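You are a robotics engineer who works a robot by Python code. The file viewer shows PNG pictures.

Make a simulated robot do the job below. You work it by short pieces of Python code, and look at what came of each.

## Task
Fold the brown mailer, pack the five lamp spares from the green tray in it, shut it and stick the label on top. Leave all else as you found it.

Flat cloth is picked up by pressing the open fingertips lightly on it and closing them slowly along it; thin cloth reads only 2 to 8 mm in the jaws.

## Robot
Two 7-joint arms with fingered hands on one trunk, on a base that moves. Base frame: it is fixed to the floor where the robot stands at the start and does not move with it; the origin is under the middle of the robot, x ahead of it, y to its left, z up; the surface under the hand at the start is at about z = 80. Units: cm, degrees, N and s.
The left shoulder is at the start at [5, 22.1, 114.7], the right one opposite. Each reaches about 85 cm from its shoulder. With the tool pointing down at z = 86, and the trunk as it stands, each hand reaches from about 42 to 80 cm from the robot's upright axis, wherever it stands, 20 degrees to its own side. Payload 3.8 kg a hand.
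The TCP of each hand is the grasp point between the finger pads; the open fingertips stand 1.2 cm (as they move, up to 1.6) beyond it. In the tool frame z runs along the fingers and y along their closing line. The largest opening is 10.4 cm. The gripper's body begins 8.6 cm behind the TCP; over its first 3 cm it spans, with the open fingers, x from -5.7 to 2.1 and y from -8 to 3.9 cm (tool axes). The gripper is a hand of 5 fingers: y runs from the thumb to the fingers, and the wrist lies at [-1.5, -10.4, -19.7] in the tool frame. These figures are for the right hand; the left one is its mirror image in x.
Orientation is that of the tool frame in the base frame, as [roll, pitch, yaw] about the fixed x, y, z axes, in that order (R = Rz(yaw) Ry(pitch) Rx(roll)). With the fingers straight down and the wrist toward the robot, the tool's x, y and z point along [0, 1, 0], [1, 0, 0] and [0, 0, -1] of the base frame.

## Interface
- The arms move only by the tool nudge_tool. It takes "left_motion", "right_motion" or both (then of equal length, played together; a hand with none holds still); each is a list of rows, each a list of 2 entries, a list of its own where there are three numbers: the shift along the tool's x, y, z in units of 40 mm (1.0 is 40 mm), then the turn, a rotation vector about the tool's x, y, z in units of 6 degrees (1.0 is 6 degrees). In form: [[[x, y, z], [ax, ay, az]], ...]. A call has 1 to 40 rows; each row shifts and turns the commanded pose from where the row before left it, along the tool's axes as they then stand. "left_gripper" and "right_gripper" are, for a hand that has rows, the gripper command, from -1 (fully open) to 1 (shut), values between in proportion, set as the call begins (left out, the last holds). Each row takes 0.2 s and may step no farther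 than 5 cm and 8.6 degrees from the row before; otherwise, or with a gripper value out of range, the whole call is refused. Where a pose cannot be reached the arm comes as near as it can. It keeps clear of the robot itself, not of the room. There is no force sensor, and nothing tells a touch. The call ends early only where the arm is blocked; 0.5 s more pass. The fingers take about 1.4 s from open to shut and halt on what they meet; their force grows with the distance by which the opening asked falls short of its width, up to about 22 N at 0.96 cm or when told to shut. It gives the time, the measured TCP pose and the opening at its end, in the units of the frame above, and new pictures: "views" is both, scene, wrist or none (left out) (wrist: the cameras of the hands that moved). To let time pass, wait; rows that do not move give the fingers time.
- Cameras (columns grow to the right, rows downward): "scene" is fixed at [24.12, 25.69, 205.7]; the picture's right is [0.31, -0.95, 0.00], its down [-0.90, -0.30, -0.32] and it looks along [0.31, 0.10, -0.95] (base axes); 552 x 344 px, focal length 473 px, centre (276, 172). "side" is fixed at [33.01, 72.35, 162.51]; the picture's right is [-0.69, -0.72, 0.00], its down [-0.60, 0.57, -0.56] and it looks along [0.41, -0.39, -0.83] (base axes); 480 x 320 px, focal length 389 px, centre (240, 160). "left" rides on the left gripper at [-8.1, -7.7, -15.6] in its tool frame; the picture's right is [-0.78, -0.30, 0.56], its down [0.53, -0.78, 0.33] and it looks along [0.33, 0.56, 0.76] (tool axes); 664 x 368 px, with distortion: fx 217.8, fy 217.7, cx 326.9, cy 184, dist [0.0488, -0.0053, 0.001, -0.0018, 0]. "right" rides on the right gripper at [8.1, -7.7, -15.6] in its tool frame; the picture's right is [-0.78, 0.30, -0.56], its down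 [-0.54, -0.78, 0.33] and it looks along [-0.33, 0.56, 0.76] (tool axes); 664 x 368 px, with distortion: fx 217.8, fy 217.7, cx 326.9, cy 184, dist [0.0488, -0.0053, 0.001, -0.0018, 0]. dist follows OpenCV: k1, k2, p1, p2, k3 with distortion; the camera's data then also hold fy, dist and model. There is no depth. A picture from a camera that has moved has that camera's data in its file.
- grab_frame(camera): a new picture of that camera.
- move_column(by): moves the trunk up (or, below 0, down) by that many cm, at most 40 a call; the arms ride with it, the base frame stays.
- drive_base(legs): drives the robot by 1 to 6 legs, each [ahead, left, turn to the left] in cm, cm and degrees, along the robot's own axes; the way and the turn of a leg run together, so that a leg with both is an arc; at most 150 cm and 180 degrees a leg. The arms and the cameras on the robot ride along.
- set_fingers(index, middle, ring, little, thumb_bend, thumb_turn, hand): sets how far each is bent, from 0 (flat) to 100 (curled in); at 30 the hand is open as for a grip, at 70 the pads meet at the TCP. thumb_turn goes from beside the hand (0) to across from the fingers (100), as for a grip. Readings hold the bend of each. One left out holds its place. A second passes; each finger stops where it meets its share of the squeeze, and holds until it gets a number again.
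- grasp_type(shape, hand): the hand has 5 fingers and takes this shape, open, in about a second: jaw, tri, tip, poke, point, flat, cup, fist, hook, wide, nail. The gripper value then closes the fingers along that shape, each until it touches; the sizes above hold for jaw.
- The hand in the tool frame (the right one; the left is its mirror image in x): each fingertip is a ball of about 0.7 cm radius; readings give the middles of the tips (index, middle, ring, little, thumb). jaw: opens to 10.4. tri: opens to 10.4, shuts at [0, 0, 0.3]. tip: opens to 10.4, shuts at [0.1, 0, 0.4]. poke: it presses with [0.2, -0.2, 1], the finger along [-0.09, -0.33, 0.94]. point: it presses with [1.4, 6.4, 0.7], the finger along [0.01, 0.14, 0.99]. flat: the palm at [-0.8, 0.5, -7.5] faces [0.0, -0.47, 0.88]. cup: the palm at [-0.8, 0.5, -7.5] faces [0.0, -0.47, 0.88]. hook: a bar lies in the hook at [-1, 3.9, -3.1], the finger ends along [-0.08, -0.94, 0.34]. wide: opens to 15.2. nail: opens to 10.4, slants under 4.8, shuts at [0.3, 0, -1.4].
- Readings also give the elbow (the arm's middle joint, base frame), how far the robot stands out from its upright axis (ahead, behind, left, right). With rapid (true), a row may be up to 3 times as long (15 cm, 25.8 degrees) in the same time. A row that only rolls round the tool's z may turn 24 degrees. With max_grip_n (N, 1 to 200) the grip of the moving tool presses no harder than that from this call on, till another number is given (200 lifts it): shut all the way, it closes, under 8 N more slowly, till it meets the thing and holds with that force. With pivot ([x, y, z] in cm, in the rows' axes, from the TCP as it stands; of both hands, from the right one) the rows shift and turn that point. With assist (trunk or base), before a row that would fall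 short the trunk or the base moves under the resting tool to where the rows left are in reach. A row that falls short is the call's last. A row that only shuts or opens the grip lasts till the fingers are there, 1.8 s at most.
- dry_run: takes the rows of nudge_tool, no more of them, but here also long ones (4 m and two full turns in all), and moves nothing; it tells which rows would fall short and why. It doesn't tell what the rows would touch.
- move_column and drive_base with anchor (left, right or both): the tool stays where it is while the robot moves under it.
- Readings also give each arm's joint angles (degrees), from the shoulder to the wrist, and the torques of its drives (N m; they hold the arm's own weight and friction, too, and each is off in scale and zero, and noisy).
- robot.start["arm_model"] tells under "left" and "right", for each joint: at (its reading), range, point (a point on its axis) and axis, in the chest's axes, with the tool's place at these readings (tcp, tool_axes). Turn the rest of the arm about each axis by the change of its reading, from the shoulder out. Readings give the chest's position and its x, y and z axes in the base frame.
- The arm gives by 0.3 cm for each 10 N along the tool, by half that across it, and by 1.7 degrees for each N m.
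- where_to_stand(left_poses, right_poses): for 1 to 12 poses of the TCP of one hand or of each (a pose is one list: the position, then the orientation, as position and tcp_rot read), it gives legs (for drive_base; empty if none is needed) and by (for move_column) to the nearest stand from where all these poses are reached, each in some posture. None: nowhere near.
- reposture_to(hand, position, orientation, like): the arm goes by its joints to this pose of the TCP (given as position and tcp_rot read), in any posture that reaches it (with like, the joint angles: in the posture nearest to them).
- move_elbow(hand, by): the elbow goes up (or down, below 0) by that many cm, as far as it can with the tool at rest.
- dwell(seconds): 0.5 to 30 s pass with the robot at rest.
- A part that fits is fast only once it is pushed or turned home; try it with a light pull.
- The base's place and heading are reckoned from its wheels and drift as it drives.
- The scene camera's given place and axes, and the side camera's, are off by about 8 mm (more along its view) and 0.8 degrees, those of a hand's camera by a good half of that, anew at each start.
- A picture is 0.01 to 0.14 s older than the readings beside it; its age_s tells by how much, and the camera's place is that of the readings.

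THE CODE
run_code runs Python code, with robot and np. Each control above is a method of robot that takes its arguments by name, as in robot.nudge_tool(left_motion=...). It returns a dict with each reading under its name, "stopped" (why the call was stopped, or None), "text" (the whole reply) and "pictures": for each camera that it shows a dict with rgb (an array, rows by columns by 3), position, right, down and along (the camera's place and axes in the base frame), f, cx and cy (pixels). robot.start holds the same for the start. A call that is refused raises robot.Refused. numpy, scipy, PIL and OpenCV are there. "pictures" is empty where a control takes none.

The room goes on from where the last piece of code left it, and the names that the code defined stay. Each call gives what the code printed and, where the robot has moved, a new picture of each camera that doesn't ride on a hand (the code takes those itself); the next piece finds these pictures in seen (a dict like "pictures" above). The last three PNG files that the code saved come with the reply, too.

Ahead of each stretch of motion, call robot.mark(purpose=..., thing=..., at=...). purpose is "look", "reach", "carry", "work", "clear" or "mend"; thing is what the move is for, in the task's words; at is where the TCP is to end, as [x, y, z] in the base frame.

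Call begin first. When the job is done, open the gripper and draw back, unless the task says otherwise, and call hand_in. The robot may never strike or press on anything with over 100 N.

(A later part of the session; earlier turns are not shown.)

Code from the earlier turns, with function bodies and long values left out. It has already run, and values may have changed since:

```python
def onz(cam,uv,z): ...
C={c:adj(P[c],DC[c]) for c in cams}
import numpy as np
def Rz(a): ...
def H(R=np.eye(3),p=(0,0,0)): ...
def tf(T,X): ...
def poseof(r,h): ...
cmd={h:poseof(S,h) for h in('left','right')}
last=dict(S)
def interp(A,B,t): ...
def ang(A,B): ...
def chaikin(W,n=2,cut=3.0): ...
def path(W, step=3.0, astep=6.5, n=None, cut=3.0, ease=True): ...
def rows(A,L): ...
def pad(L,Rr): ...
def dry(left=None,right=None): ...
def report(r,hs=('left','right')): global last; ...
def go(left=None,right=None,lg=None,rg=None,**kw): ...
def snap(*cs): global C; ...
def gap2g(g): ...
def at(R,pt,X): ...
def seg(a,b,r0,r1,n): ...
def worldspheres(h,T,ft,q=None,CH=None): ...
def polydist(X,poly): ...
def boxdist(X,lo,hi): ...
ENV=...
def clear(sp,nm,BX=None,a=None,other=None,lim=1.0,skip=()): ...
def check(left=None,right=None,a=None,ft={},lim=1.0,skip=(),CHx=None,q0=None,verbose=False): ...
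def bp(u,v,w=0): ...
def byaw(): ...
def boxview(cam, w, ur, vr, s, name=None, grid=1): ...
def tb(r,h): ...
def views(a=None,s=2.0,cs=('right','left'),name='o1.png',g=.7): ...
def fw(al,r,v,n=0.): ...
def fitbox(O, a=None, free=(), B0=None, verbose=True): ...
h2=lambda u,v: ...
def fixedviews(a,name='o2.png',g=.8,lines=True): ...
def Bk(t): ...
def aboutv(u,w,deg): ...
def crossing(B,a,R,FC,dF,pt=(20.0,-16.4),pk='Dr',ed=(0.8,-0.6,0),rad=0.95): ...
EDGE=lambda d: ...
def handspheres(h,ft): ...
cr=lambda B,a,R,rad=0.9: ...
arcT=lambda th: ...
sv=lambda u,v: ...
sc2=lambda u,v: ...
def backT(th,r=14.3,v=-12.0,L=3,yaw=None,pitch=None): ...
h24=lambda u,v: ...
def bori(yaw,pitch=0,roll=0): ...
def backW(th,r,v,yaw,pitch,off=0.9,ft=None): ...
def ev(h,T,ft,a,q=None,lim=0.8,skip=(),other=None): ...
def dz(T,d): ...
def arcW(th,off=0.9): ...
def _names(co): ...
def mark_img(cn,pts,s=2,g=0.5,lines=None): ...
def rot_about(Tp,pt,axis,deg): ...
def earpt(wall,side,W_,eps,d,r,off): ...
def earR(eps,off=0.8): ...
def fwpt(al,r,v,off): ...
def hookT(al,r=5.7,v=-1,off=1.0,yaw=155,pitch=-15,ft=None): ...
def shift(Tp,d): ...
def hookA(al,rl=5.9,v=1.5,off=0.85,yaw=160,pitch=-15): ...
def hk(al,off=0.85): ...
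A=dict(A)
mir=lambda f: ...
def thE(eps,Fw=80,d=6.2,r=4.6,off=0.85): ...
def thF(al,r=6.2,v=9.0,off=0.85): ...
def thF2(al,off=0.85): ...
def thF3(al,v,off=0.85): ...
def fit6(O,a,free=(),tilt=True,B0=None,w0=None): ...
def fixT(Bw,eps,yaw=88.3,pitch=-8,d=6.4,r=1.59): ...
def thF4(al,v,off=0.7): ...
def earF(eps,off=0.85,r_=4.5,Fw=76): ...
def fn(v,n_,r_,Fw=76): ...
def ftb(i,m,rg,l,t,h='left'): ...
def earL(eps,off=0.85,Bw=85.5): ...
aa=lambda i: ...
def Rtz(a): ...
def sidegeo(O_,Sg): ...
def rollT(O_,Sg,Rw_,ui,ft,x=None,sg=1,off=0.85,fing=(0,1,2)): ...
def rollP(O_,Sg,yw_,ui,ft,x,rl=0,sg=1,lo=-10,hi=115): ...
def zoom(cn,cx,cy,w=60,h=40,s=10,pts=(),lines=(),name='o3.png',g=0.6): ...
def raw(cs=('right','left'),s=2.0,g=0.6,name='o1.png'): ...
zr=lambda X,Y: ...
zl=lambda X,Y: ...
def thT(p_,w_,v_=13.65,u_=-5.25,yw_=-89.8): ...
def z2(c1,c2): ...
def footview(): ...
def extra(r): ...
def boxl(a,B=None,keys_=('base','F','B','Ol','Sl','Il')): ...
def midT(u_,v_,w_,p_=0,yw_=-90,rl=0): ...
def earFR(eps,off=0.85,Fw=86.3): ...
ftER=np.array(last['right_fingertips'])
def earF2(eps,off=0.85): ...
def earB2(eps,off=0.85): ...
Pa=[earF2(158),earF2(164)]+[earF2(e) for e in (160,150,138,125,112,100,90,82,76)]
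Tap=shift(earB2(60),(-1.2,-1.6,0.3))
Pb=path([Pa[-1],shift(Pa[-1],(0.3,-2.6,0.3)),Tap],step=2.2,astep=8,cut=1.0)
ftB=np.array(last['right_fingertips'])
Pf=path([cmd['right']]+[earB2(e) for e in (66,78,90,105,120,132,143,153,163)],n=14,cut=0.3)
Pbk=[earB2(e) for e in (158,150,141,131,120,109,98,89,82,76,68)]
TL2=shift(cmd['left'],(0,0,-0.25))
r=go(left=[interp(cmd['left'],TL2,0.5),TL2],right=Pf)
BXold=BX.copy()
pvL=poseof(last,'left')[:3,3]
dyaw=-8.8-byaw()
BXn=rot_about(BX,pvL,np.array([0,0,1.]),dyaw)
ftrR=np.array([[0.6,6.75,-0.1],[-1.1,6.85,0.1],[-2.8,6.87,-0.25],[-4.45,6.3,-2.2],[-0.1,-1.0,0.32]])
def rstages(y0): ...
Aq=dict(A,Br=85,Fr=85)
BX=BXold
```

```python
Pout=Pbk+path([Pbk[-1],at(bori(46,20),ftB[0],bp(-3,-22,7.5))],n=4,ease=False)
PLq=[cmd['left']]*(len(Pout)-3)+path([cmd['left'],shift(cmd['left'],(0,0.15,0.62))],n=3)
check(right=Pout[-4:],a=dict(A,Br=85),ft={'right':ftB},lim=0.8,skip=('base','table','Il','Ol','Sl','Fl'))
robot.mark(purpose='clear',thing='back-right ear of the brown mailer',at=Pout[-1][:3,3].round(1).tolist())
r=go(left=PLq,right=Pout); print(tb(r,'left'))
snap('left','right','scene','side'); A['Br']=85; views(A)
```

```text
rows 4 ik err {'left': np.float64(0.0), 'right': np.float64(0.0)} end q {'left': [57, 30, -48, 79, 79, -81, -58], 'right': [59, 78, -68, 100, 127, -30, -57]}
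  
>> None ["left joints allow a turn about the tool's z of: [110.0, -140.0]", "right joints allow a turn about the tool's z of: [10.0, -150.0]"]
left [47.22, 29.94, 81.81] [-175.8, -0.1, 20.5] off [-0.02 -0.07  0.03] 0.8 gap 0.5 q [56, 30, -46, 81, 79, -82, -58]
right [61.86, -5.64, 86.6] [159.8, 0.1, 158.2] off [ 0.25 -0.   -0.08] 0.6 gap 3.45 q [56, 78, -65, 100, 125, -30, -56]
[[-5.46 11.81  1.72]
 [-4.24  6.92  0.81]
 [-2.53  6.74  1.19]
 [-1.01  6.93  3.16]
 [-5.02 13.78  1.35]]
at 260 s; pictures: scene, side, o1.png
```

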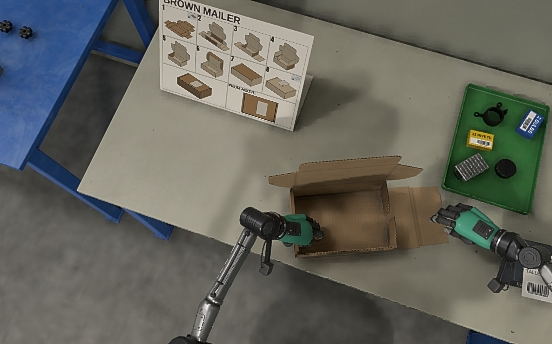

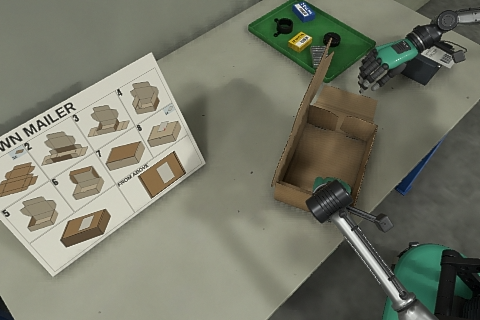

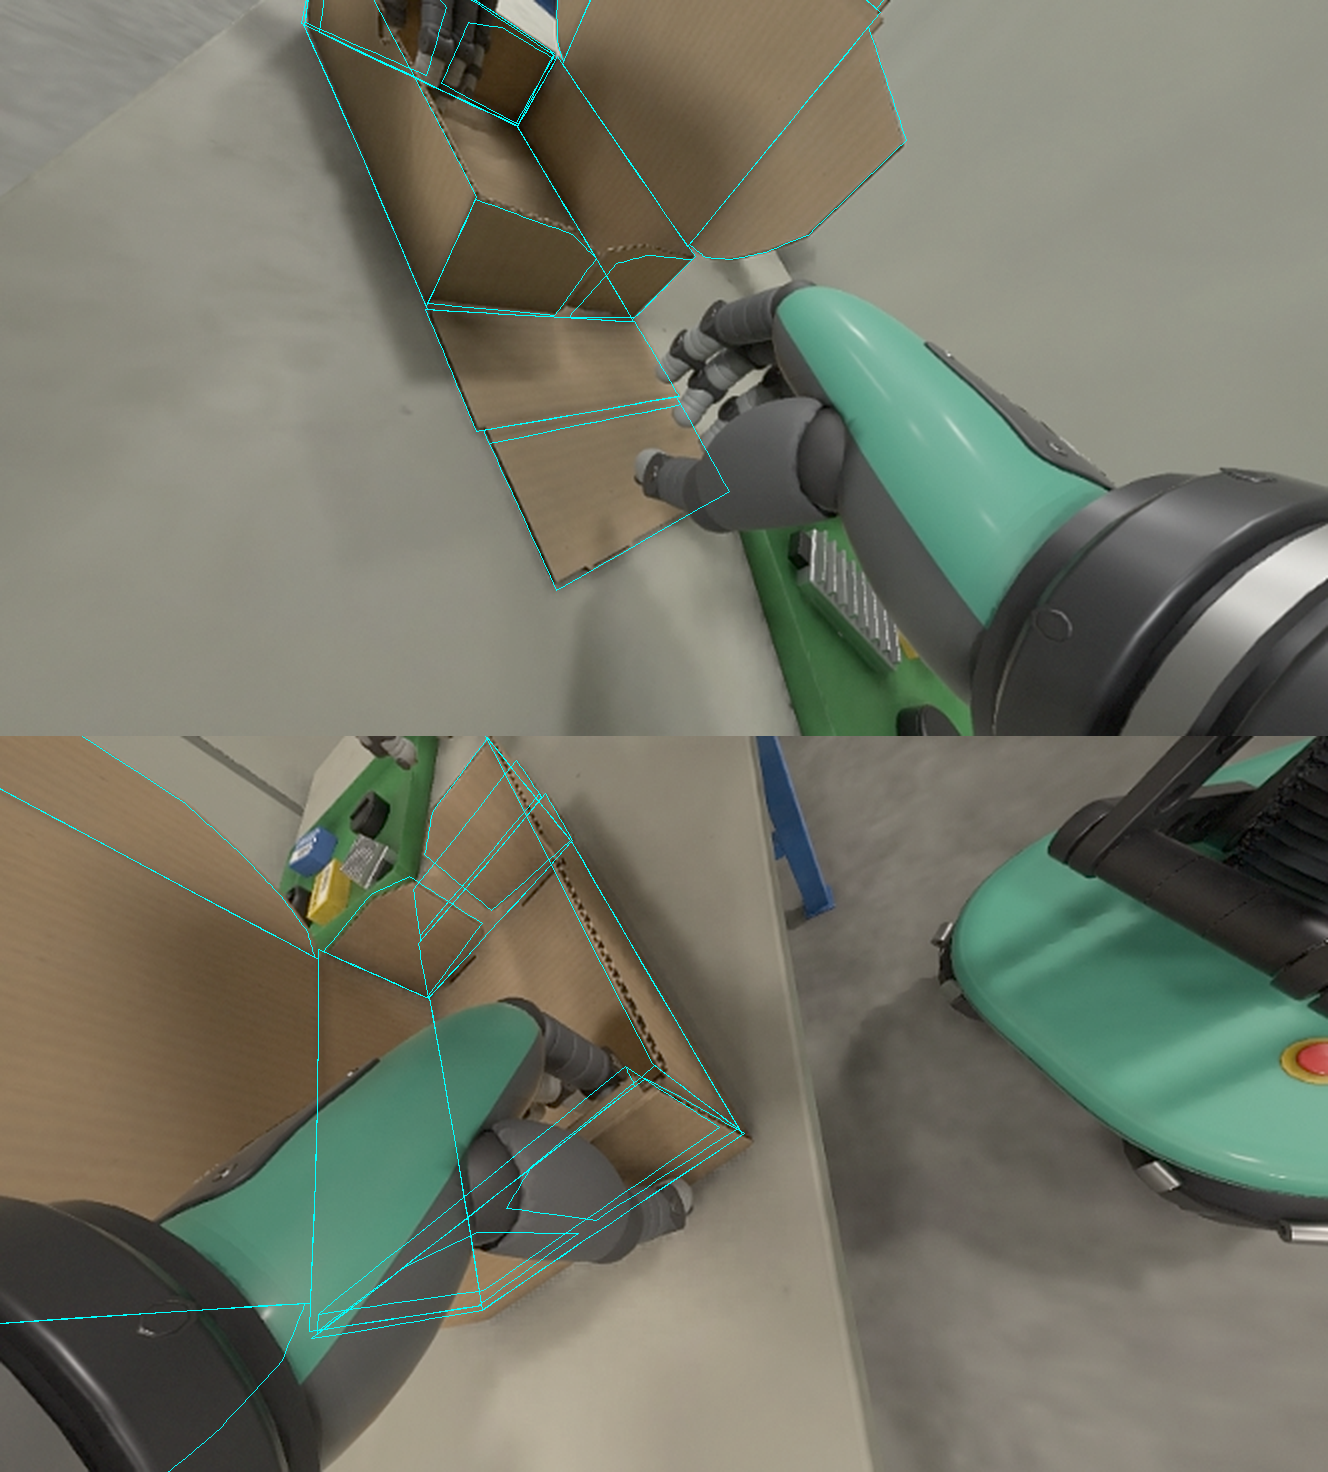

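```python
TLb=poseof(last,'left'); relBX=np.linalg.inv(TLb)@BX
robot.mark(purpose='carry',thing='brown mailer, its right side to the table edge',at=[47.2,29.9,81.8])
r=robot.drive_base(legs=[[-3.9,20.1,-21.6]]); report(r); print(r['robot x, y, heading'],r['stopped'],r['chest position'])
for h in ('left','right'): cmd[h]=poseof(r,h)
BX=poseof(r,'left')@relBX; yb=np.degrees(np.arctan2(BX[1,0],BX[0,0])); BX=H(Rz(yb),(BX[0,3],BX[1,3],80.2)); print(BX[:3,3],yb)
snap('left','right','scene','side'); views(A); fixedviews(A)
```

```text
left [47.13, 30.43, 81.97] [-175.1, 0.0, -0.3] off [-0.11  0.42  0.19] 20.7 gap 0.65 q [56, 30, -46, 81, 79, -82, -57]
right [48.07, -8.09, 86.49] [159.9, 0.1, 137.4] off [-13.54  -2.45  -0.19] 21.4 gap 3.45 q [57, 78, -65, 100, 125, -30, -56]
[-5.87, 19.77, 0.6] None [-4.52, 19.5, 115.28]
[52.61 17.72 80.2 ] 1.9723866898711149
at 262 s; pictures: scene, side, o1.png, o2.png
```

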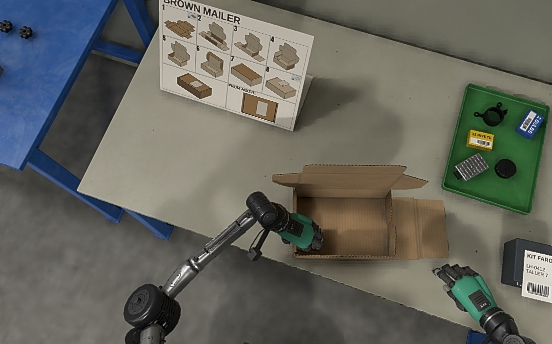

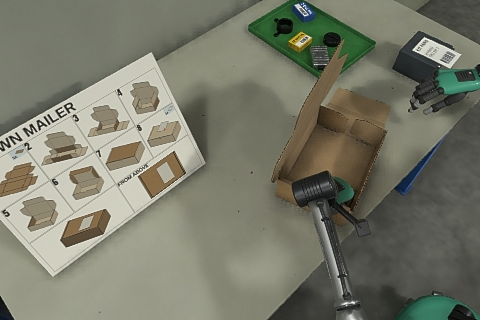

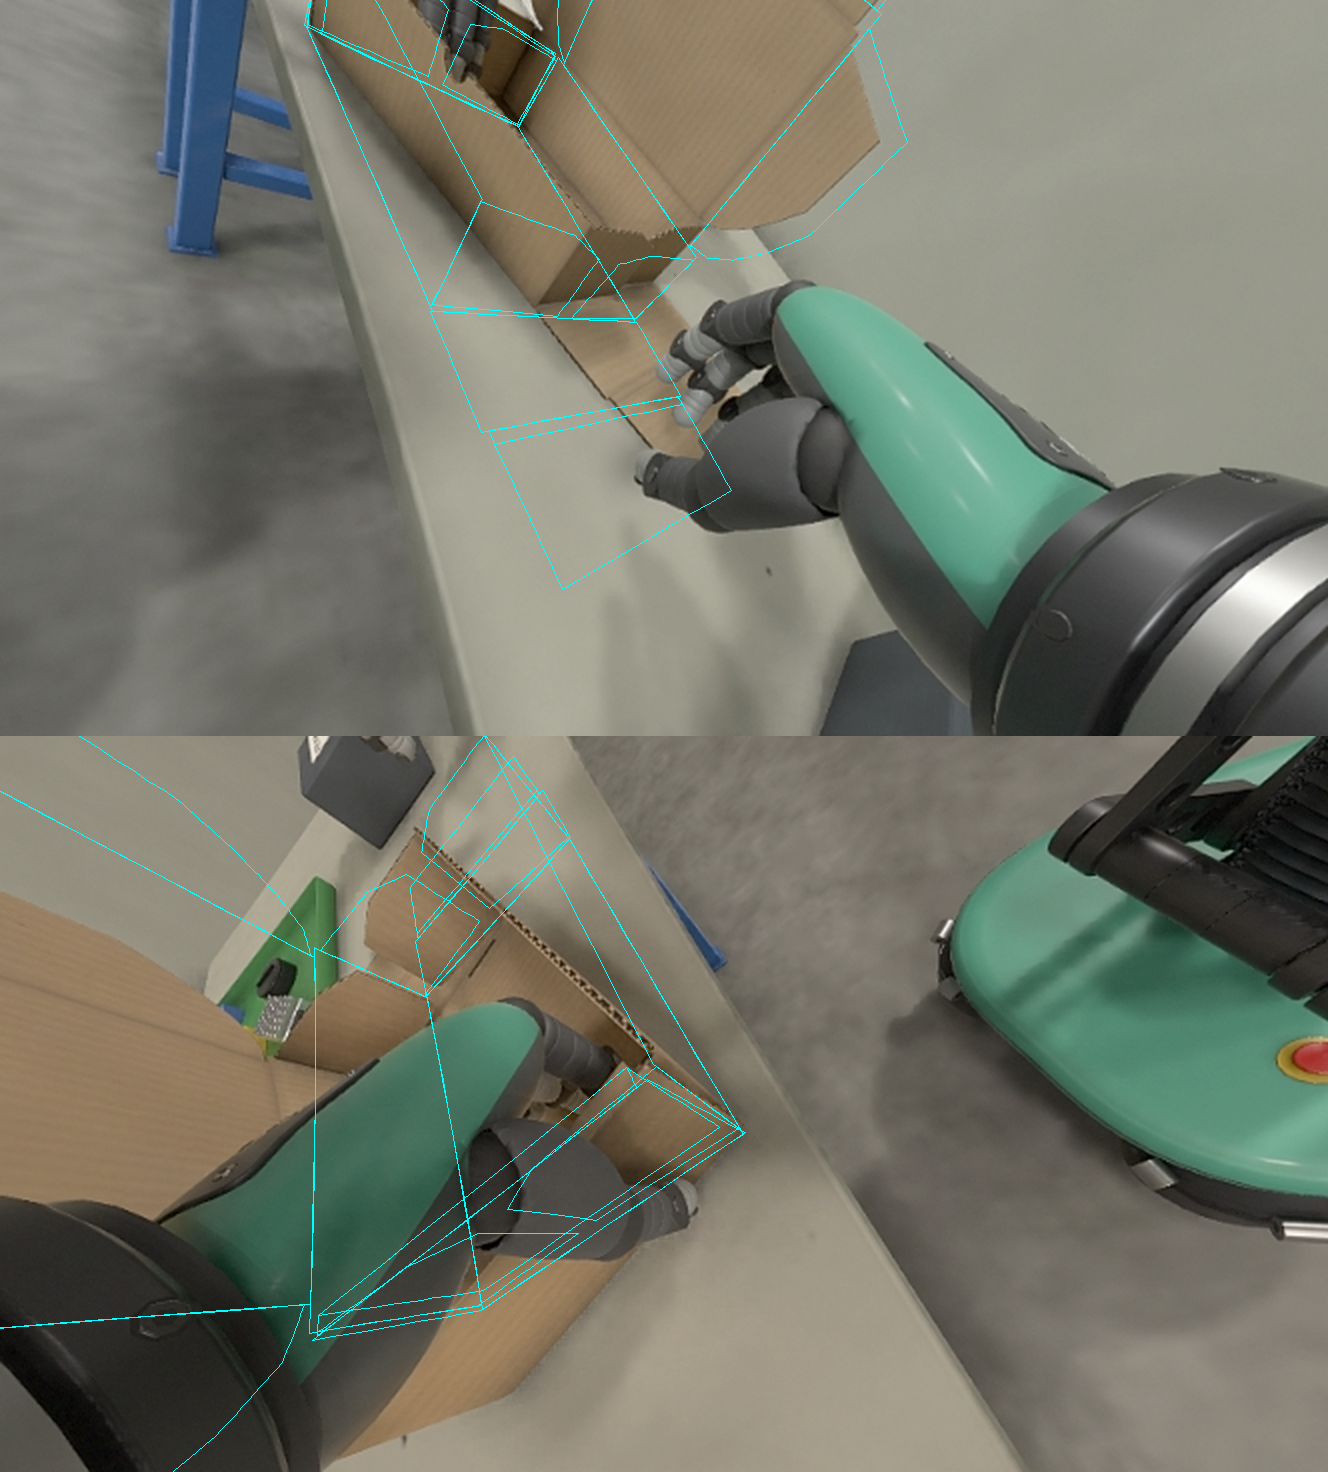

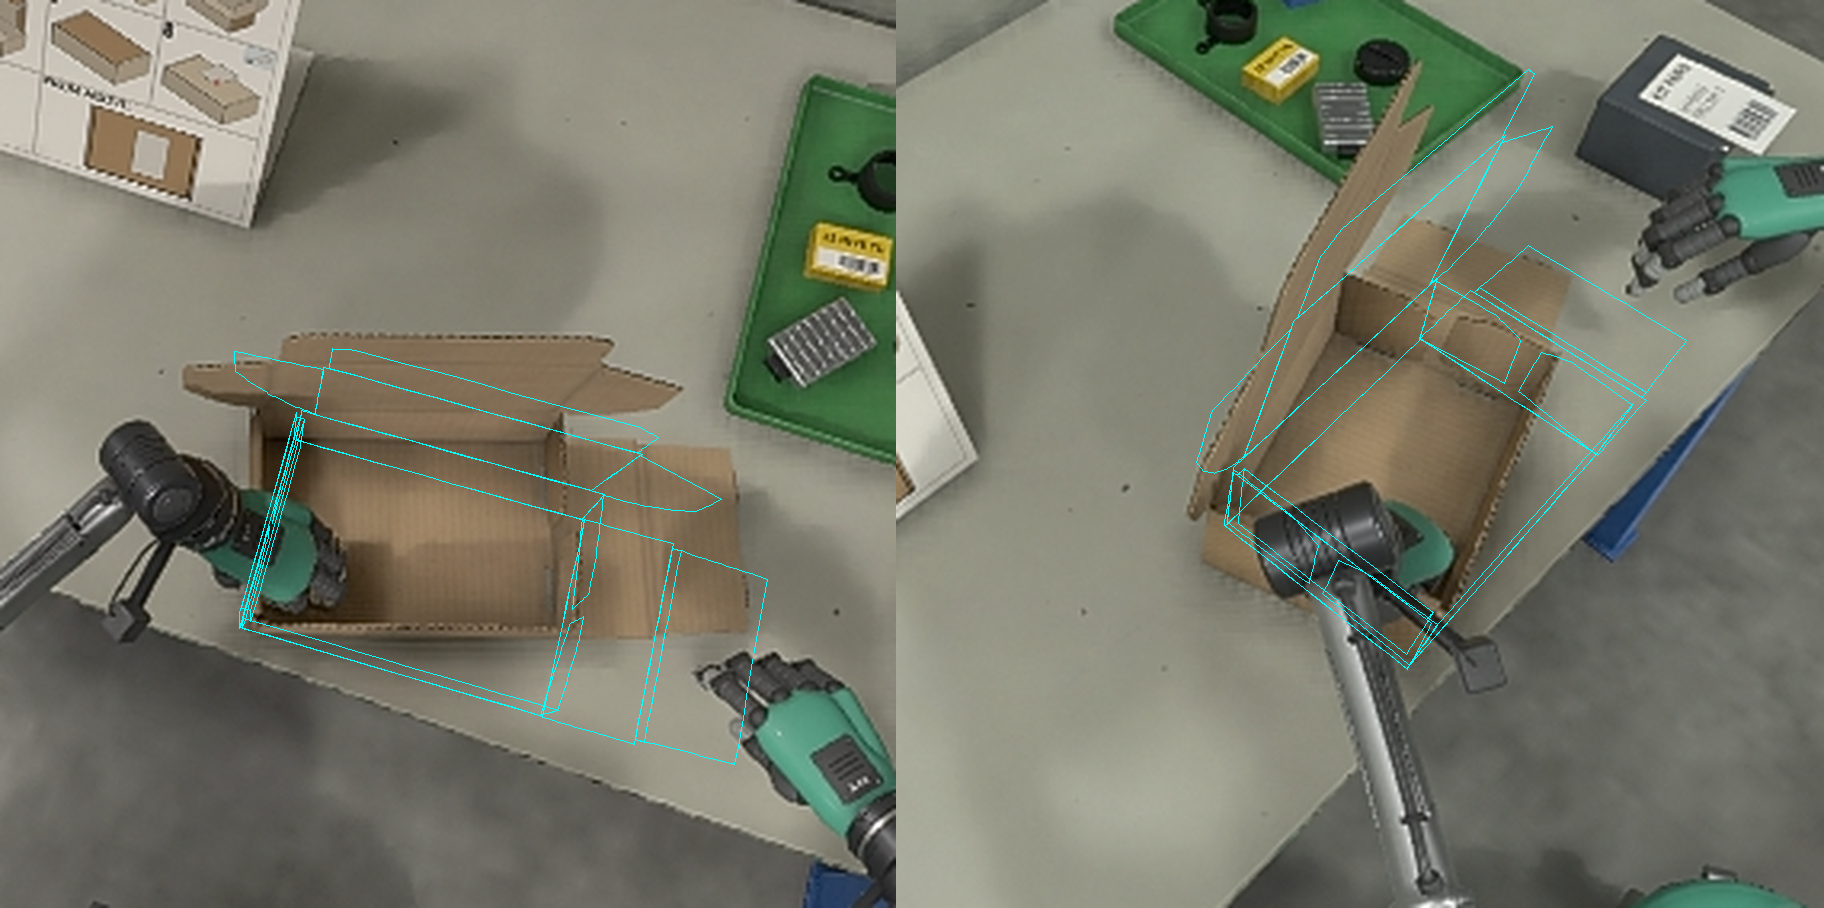

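```python
raw(g=0.55); fixedviews(A,lines=False)
```

```text
at 262 s; pictures: o1.png, o2.png
```

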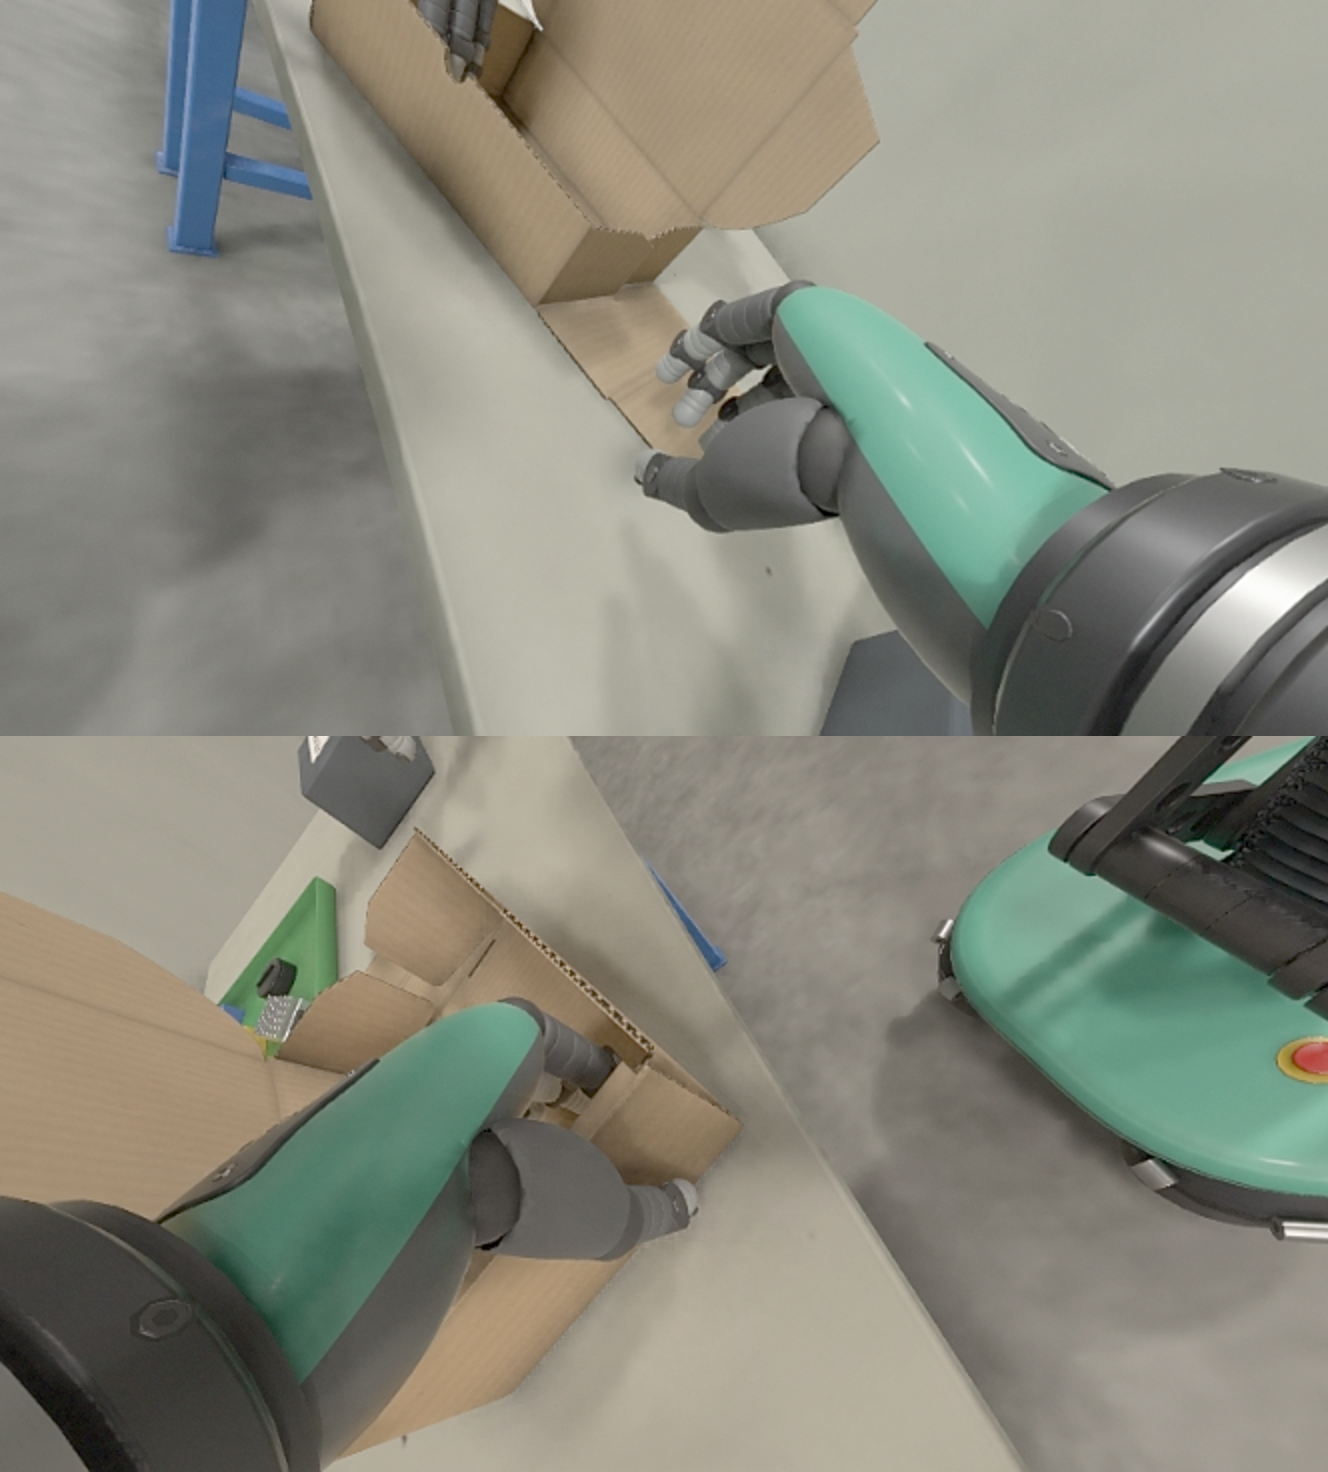

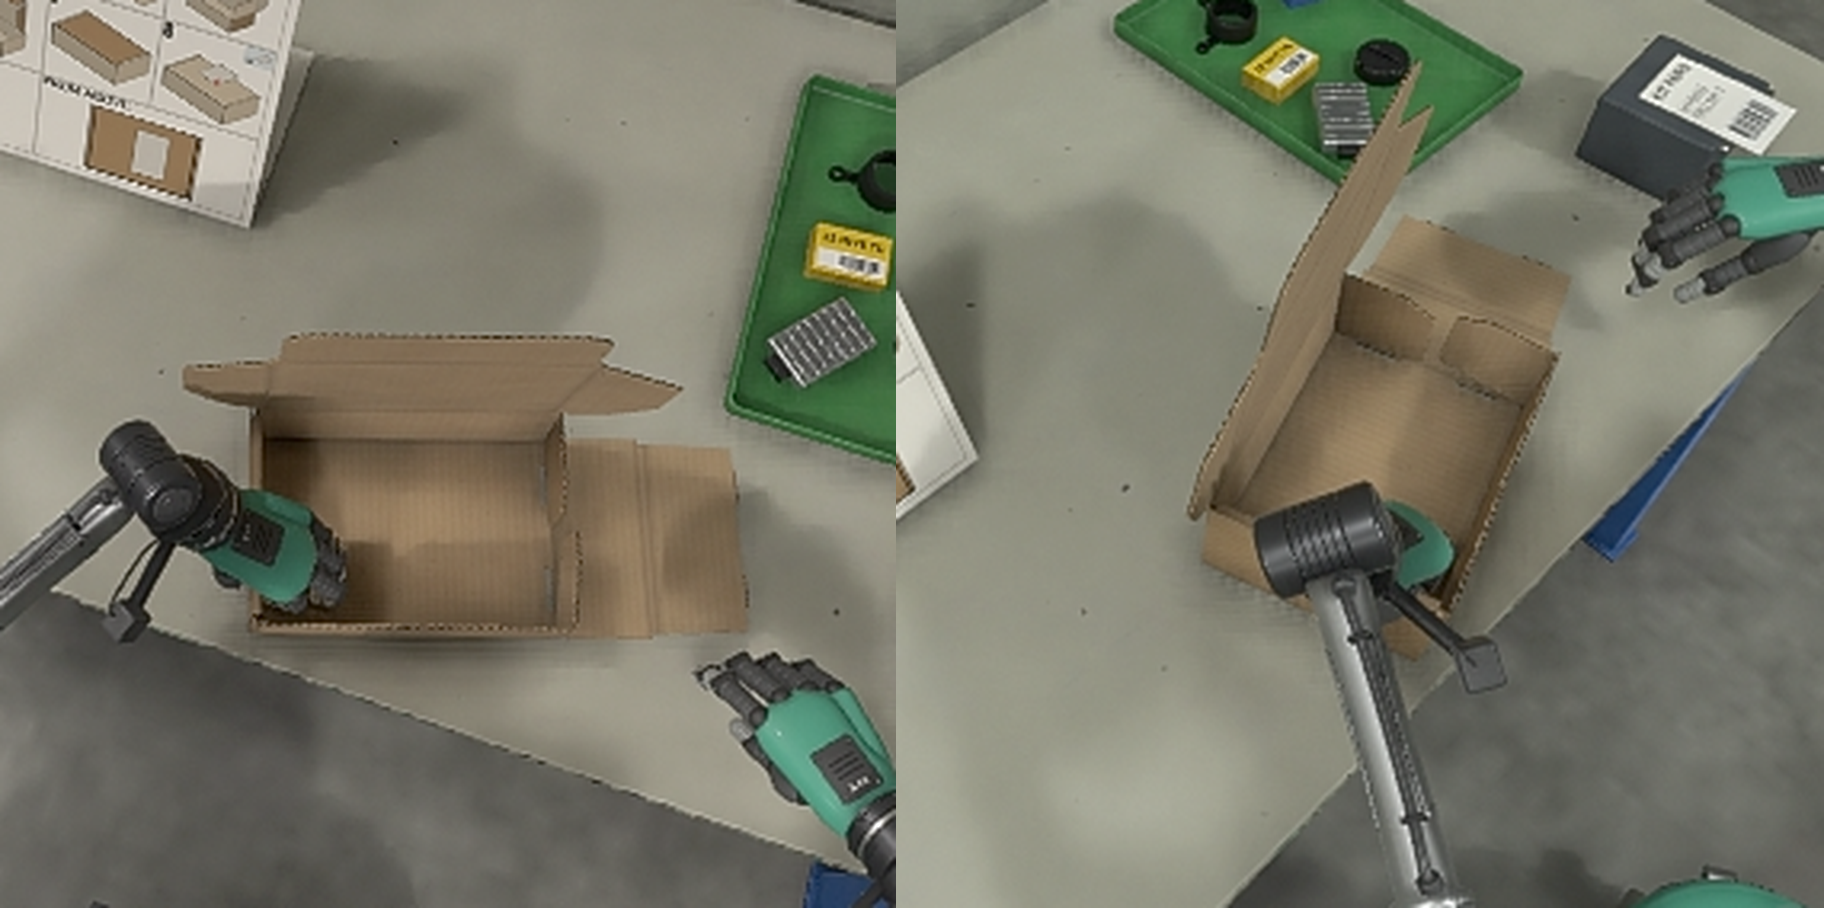

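```python
Oh=[('left',h2(742,1123-736),'Ol',-8.55,12.78),('left',h2(516,1392-736),'Ol',8.55,12.78),('left',h2(417,830-736),'F',-15.85,-12.55),('left',h2(272,1058-736),'B',16,-12.55),
('right',h2(313,31),'Ol',-8.55,12.78),('right',h2(538,305),'base',-8.45,-12.6),('right',h2(655,282),'base',8.45,-12.6),('right',h2(592,227),'F',-15.85,-12.55),('right',h2(701,226),'B',16,-12.55),('right',h2(603,398),'Or',-8.55,-20.33)]
Of=[('scene',sc2(746,631),'Ir',-7.8,-28.1),('scene',sc2(730,449),'Ir',7.8,-28.1),('side',sv(1572,275),'Ir',-7.8,-28.1),('side',sv(1405,216),'Ir',7.8,-28.1),('side',sv(1201,560),'Ol',8.55,12.78),('scene',sc2(652,638),'Or',-8.55,-20.33),('scene',sc2(547,441),'base',8.35,-12.5),('side',sv(1417,658),'Ol',-8.55,12.78)]
B0=H(Rz(17.5),(55.9,19,80.2))
Bh,af=fit6(Oh,A,free=('F','B'),tilt=False,B0=B0); Bw_,_=fit6(Of,A,free=(),tilt=False,B0=B0)
for cn,pp in (('right',[(470,720),(420,520),(345,260),(265,5)]),('left',[(572,742-736),(800,1120-736),(1020,1465-736)])):
    print(cn,[np.round(onz(C[cn],h2(*p_),80.1),2).tolist() for p_ in pp])
```

```text
fit [55.82 20.21 18.12 -0.   -0.    0.   83.67 92.39] ('F', 'B')
 res [[-0.2, 0.1], [-0.7, 0.4], [-0.3, -0.1], [-0.4, -0.3], [-0.6, -0.0], [-0.0, 0.3], [-0.3, 0.0], [-0.1, 0.0], [0.1, -0.1], [0.3, -0.0]]
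fit [55.64 19.42 17.32  0.    0.    0.  ] ()
 res [[0.1, 0.0], [-0.0, 0.0], [-0.1, 0.2], [-0.1, 0.0], [-0.0, -0.1], [0.1, 0.1], [0.0, -0.0], [0.0, 0.0]]
right [[41.04, -13.05, 80.1], [41.18, -6.17, 80.1], [41.35, 7.69, 80.1], [41.71, 30.64, 80.1]]
left [[40.99, -4.56, 80.1], [41.49, 30.9, 80.1], [41.56, 41.77, 80.1]]
at 262 s; pictures: none, as the robot has not moved
```

```python
print(C['scene'].keys())
GW=H(np.eye(3),(0.12,0.77,0))@H(np.eye(3),(55.7,19.4,0))@H(Rz(0.4),(0,0,0))@H(np.eye(3),(-55.7,-19.4,0))
_snap0=snap
def snap(*cs):
    _snap0(*cs)
    for c_ in cs:
        if c_ in('scene','side'):
            d_=dict(C[c_]); d_['position']=tf(GW,np.array(d_['position'],float))
            for k_ in('right','down','along'): d_[k_]=GW[:3,:3]@np.array(d_[k_],float)
            C[c_]=d_
BX=H(Rz(17.9),(55.8,20.2,80.2)); A.update(F=84,B=90,Br=88,Fr=85)
ENV['table']=((41.1,-60,70),(117,80,80.15))
pvL=cmd['left'][:3,3].copy(); zax=np.array([0,0,1.])
ftB=np.array(last['right_fingertips'])
Tab=at(bori(30,-3),ftB[0],bp(-1,-22.5,2.2)); Tdn=at(bori(30,-5),ftB[0],bp(-1,-22.5,0.55))
dps=-8.3-17.9
P1=path([cmd['right'],shift(Tab,(-1,0,1.5)),Tab],step=2.8,cut=1)+path([Tab,Tdn],n=3)
ts=np.cumsum([0.4,0.7]+[1]*8+[0.7,0.4]); ts/=ts[-1]
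P2=[rot_about(Tdn,pvL,zax,dps*t) for t in ts]
PL2=[cmd['left']]*len(P1)+[rot_about(cmd['left'],pvL,zax,-8.0*t) for t in ts]
BXo=BX.copy(); BXn=rot_about(BX,pvL,zax,dps); BX=BXn
ftrR=np.array([[0.6,6.75,-0.1],[-1.1,6.85,0.1],[-2.8,6.87,-0.25],[-4.45,6.3,-2.2],[-0.17,-0.85,0.35]])
Tc=at(bori(20,64),ftrR[0],bp(-7.0,-27.0,-1.4)); TpreR=shift(Tc,(-3.2,-0.4,-0.4))
P3=path([P2[-1],shift(P2[-1],(-0.3,0,2.0)),at(bori(26,20),ftB[0],bp(-7,-25,4.2)),at(bori(22,48),ftB[0],bp(-11.5,-27,1.0)),TpreR],step=2.8,astep=7,cut=1.5)
check(right=P3[1:],a=A,ft={'right':ftB},lim=1.0,skip=('base','Il','Ol','Sl','Fl'))
WRr=[Tc]
for O_,Sg,yw_,pt_,ui,x in rstages(20):
    WRr.append((rollT(O_,Sg,bori(yw_,pt_),ui,ftrR,x,sg=-1) if pt_ else rollP(O_,Sg,yw_,ui,ftrR,x,sg=-1,hi=125-O_*0.5,lo=10))[0])
WRr.append(at(bori(90,-4),ftrR[4],bp(-5.2,-13.7,2.0)))
BX=BXo
print(len(P1),len(P2),len(P3))
print(dry(left=PL2,right=P1+P2+P3)); print(dry(right=[P1[-1],P2[-1]]+P3[::2]+[TpreR]+WRr))
```

```text
dict_keys(['position', 'right', 'down', 'along', 'f', 'cx', 'cy', 'age_s', 'rgb'])
rows 12 ik err {'left': np.float64(0.0), 'right': np.float64(0.0)} end q {'left': [58, 31, -50, 81, 81, -80, -57], 'right': [40, 65, -110, 94, -91, -87, 155]}
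  l table/middle_tip 0.26@0; l table/ring_tip 0.62@0; l table/thumb_tip 0.81@11
10 12 13
every row is in reach
left fingertips at the last pose, as now bent (base frame): [[46.4, 29.6, 82.1], [47.2, 25.4, 81.2], [48.8, 24.3, 81.5], [50.4, 24.2, 83.4], [47.0, 31.6, 81.7]]
right fingertips at the last pose, as now bent (base frame): [[35.5, -8.2, 76.0], [35.2, -10.0, 74.6], [34.8, -11.7, 74.1], [34.1, -13.5, 74.6], [33.5, -9.4, 71.6]]
every row is in reach
right fingertips at the last pose, as now bent (base frame): [[43.1, 9.8, 82.0], [44.6, 8.0, 82.1], [46.1, 7.0, 82.6], [47.7, 6.9, 83.8], [43.2, 4.8, 82.4]]
at 262 s; pictures: scene, side
```

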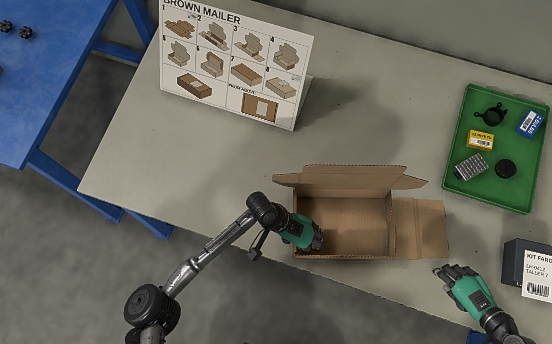

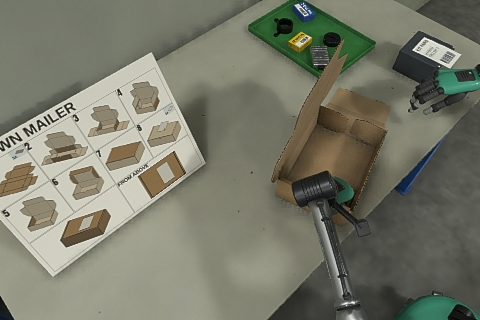

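```python
robot.mark(purpose='carry',thing='brown mailer, its right side to the table edge',at=P2[-1][:3,3].round(1).tolist())
r=go(left=PL2,right=P1+P2)
BX=BXn.copy(); print(tb(r,'right')); print(tb(r,'left'))
snap('left','right','scene','side'); views(A); fixedviews(A)
```

```text
>> None ["left joints allow a turn about the tool's z of: [110.0, -150.0]", "right joints allow a turn about the tool's z of: [150.0, -180.0]"]
left [47.06, 30.6, 81.92] [-175.1, 0.0, -8.0] off [-0.07  0.17 -0.05] 0.3 gap 0.56 q [58, 28, -47, 77, 80, -86, -65]
right [42.57, -6.53, 81.57] [-175.8, 0.5, 111.5] off [-0.    0.22  0.15] 1.0 gap 3.63 q [68, 76, -79, 115, 61, -47, 27]
[[ -1.44 -21.55   0.84]
 [ -1.54 -24.57   0.78]
 [ -1.44 -26.29   1.24]
 [ -0.55 -27.6    2.43]
 [ -4.92 -25.4    1.08]]
[[-5.7  11.4   1.73]
 [-4.01  6.61  0.91]
 [-2.42  6.51  1.22]
 [-0.9   6.74  3.19]
 [-5.25 13.5   1.41]]
at 267 s; pictures: scene, side, o1.png, o2.png
```

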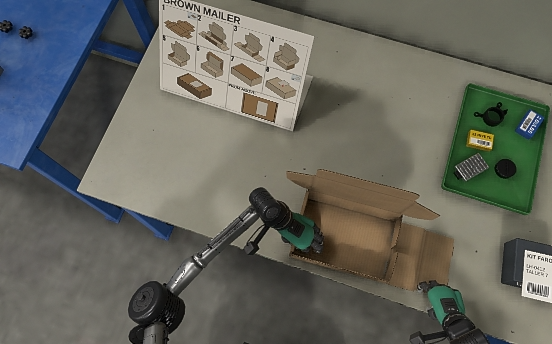

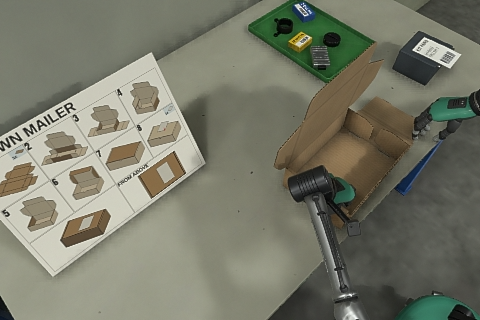

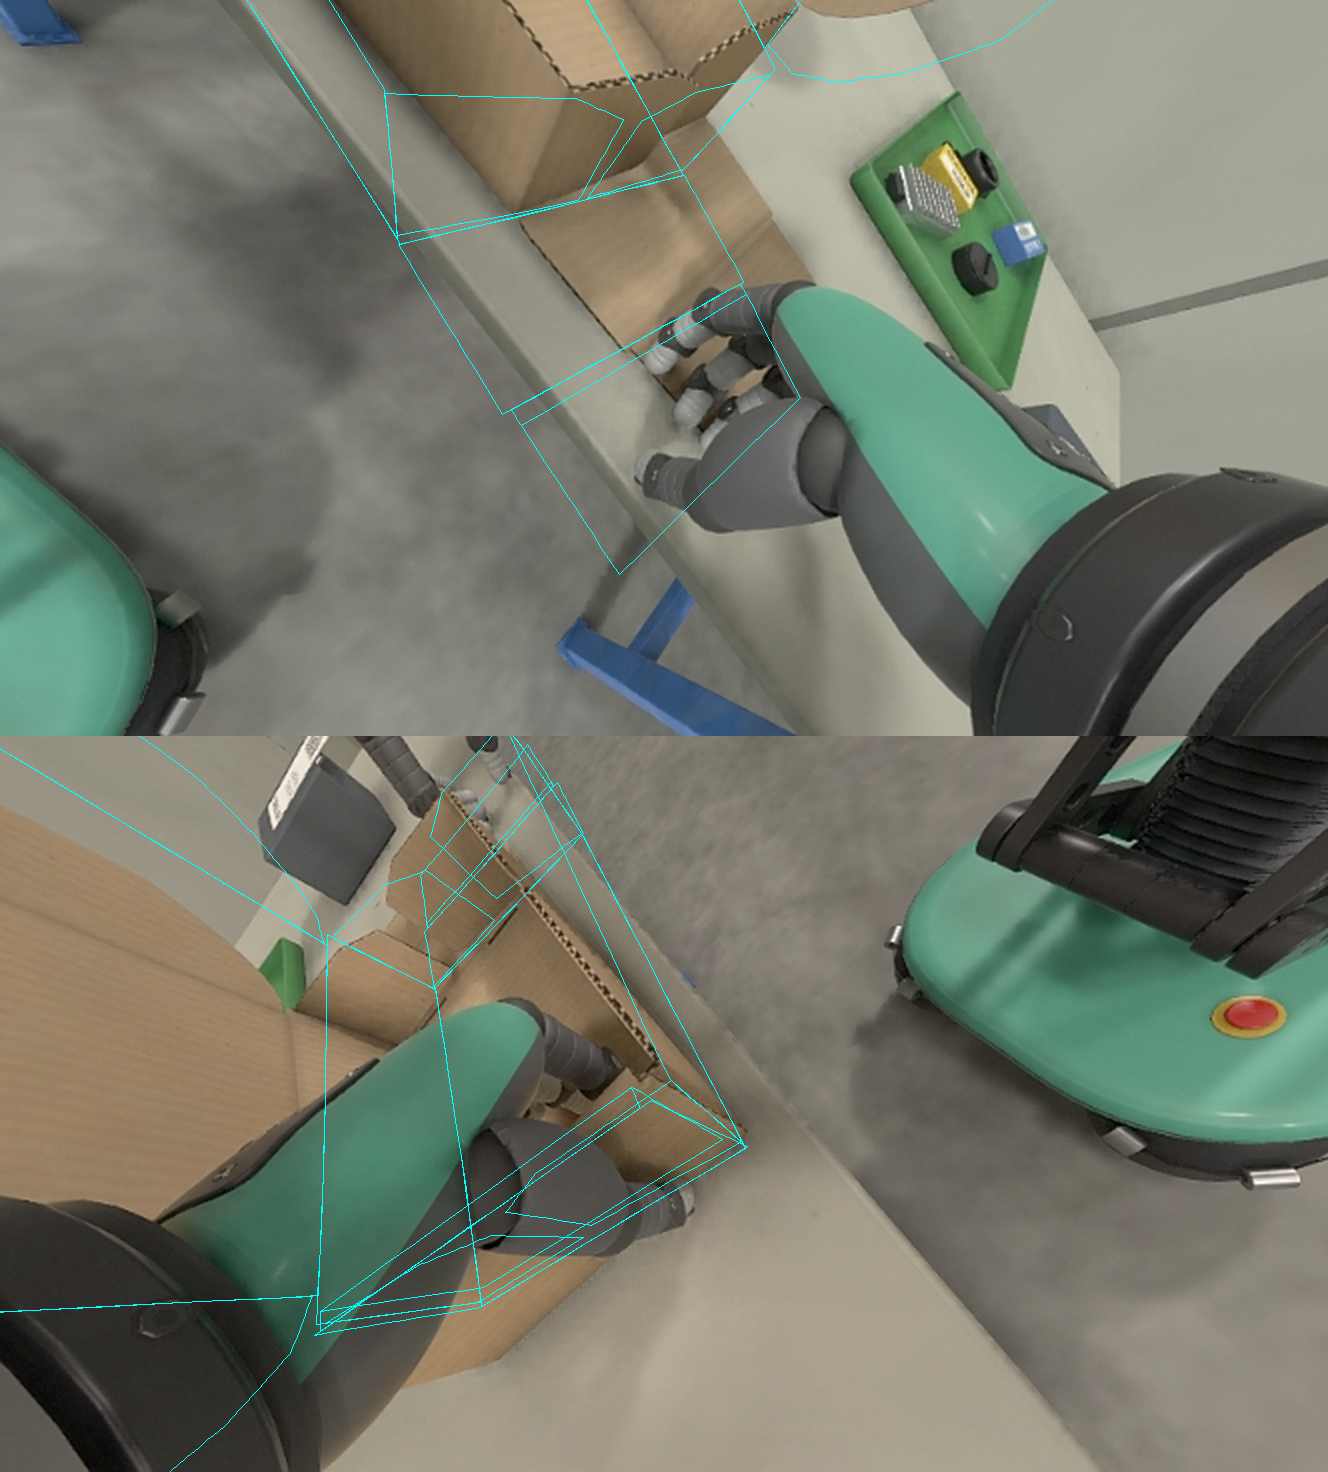

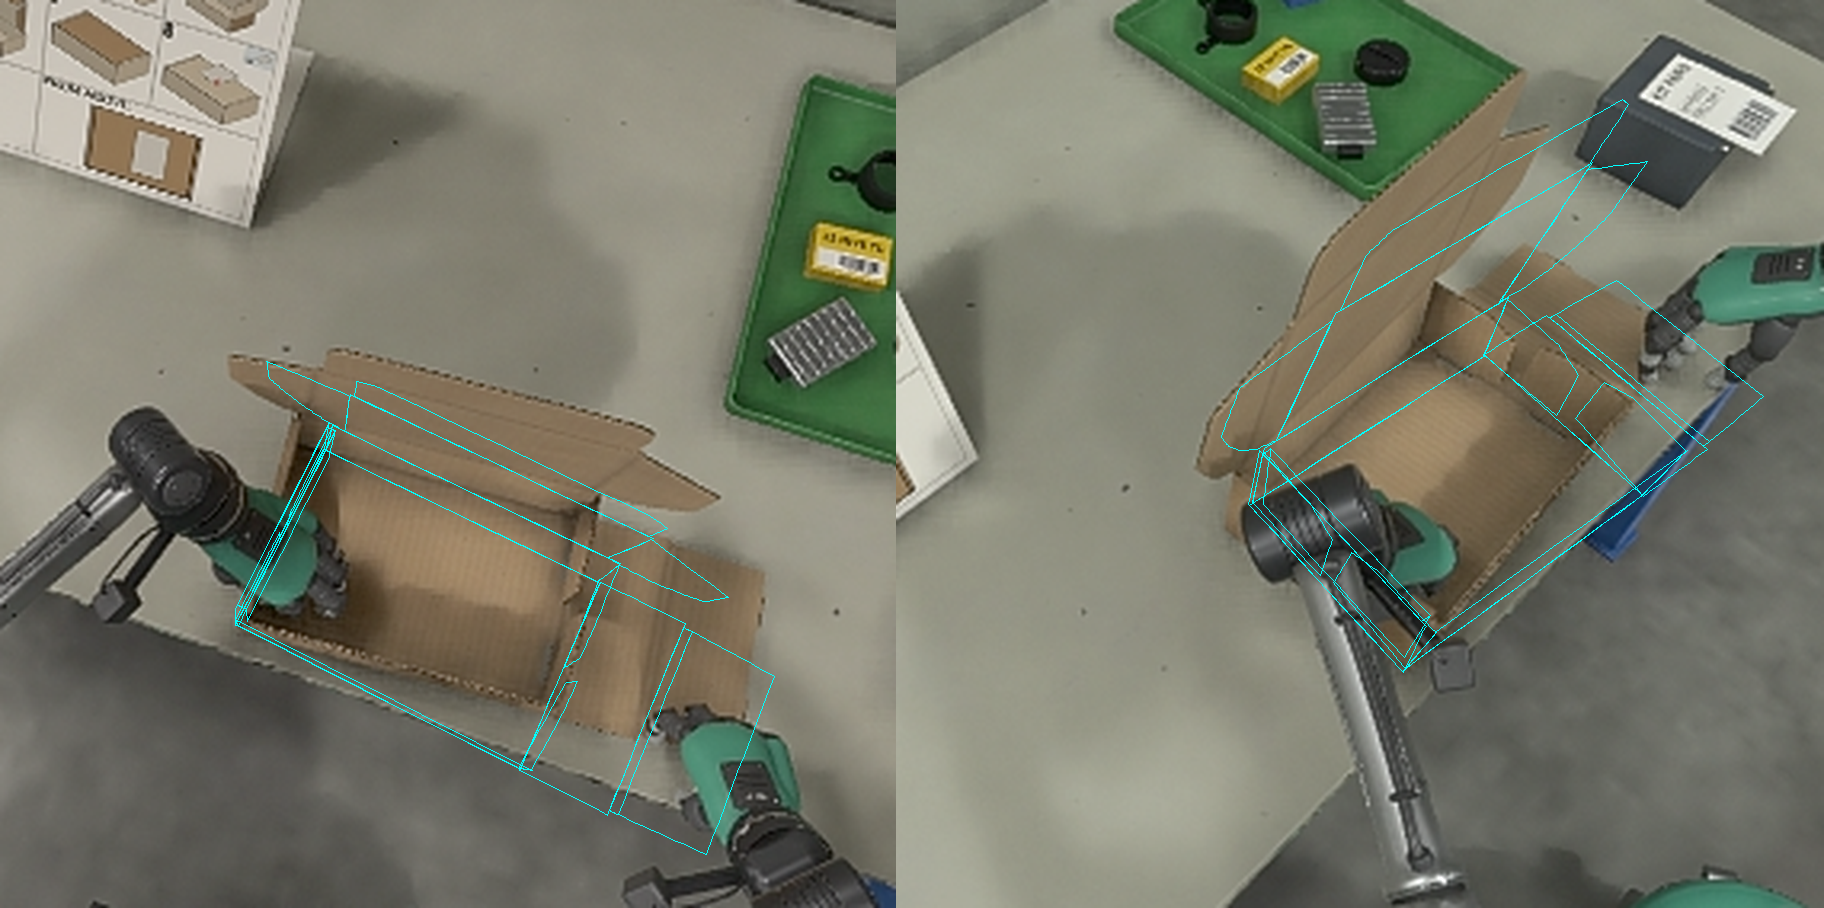

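```python
Oh=[('left',h2(747,1131-736),'Ol',-8.55,12.78),('left',h2(498,1358-736),'Ol',8.55,12.78),('left',h2(449,791-736),'F',-15.85,-12.55),('left',h2(291,1011-736),'B',16,-12.55),
('right',h2(520,224),'base',-8.45,-12.6),('right',h2(708,116),'base',8.45,-12.6),('right',h2(572,88),'F',-15.85,-12.55),('right',h2(774,214),'Or',8.55,-20.33)]
Of=[('scene',sc2(765,573),'Ir',7.8,-28.1),('side',sv(1522,243),'Ir',7.8,-28.1),('scene',sc2(638,738),'Or',-8.55,-20.33),('side',sv(1226,530),'Ol',8.55,12.78)]
Bh,af=fit6(Oh+Of,A,free=('F','B'),tilt=False,B0=H(Rz(2.5),(52.7,18,80.2)))
BX=H(Rz(np.degrees(np.arctan2(Bh[1,0],Bh[0,0]))),Bh[:3,3]); print(tb(r,'left'),tb(r,'right'))
print([np.round(onz(C['right'],h2(*p_),80.1),2).tolist() for p_ in [(790,730),(600,490),(400,245),(225,10)]])
```

```text
fit [52.78 18.3   3.67 -0.    0.    0.   85.2  90.15] ('F', 'B')
 res [[-0.1, -0.2], [-0.1, 0.1], [-0.5, -0.0], [-0.1, -0.1], [-0.1, -0.3], [-0.4, 0.2], [-0.1, 0.3], [-0.3, -0.1], [-0.0, -0.1], [-0.1, 0.1], [0.1, 0.1], [0.0, -0.1]]
[[-5.65 11.61  1.73]
 [-4.99  6.58  0.91]
 [-3.45  6.15  1.22]
 [-1.92  6.06  3.19]
 [-4.78 13.57  1.41]] [[ -8.32 -21.51   0.84]
 [ -9.03 -24.44   0.78]
 [ -9.29 -26.15   1.24]
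 [ -8.7  -27.61   2.43]
 [-12.51 -24.55   1.08]]
[[40.27, -20.84, 80.1], [40.19, -6.49, 80.1], [40.18, 6.03, 80.1], [40.78, 15.45, 80.1]]
at 267 s; pictures: none, as the robot has not moved
```

```python
pvL=poseof(last,'left')[:3,3]; ftB=np.array([[0.6,4.2,0.38],[-1.06,2.44,0.35],[-2.68,1.75,0.03],[-4.27,1.78,-1.16],[-0.17,-0.81,0.35]])
Tab=at(bori(26,-5),ftB[0],bp(2.5,-22.5,2.0)); Tdn=at(bori(26,-5),ftB[0],bp(2.5,-22.5,0.25))
dps=-8.3-byaw()
P1=path([cmd['right'],shift(cmd['right'],(1.0,0,1.8)),shift(Tab,(-1,0,0.3)),Tab],step=3,cut=0.8)+path([Tab,Tdn],n=3)
ts=np.cumsum([0.4,0.7]+[1]*5+[0.7,0.4]); ts/=ts[-1]
P2=[rot_about(Tdn,pvL,zax,dps*t) for t in ts]
BXn=rot_about(BX,pvL,zax,dps)
r=go(right=P1+P2)
BX=BXn.copy(); print(tb(r,'right')); print(tb(r,'left'))
snap('left','right','scene','side'); views(A); fixedviews(A)
```

```text
>> None ["right joints allow a turn about the tool's z of: [150.0, -180.0]"]
left [47.06, 30.64, 81.9] [-175.1, 0.0, -8.0] off [-0.07  0.21 -0.07] 0.3 gap 0.54 q [58, 28, -47, 77, 81, -86, -65]
right [45.67, -6.92, 81.59] [-175.7, 0.3, 107.3] off [0.11 0.16 0.4 ] 0.9 gap 3.36 q [72, 71, -81, 109, 61, -48, 29]
[[  1.85 -21.67   0.8 ]
 [  1.52 -24.73   0.79]
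 [  1.85 -26.35   1.24]
 [  2.64 -27.73   2.44]
 [ -1.56 -25.2    1.1 ]]
[[-5.34 11.62  1.79]
 [-3.73  6.73  0.89]
 [-2.14  6.63  1.2 ]
 [-0.62  6.86  3.17]
 [-4.86 13.5   1.36]]
at 271 s; pictures: scene, side, o1.png, o2.png
```

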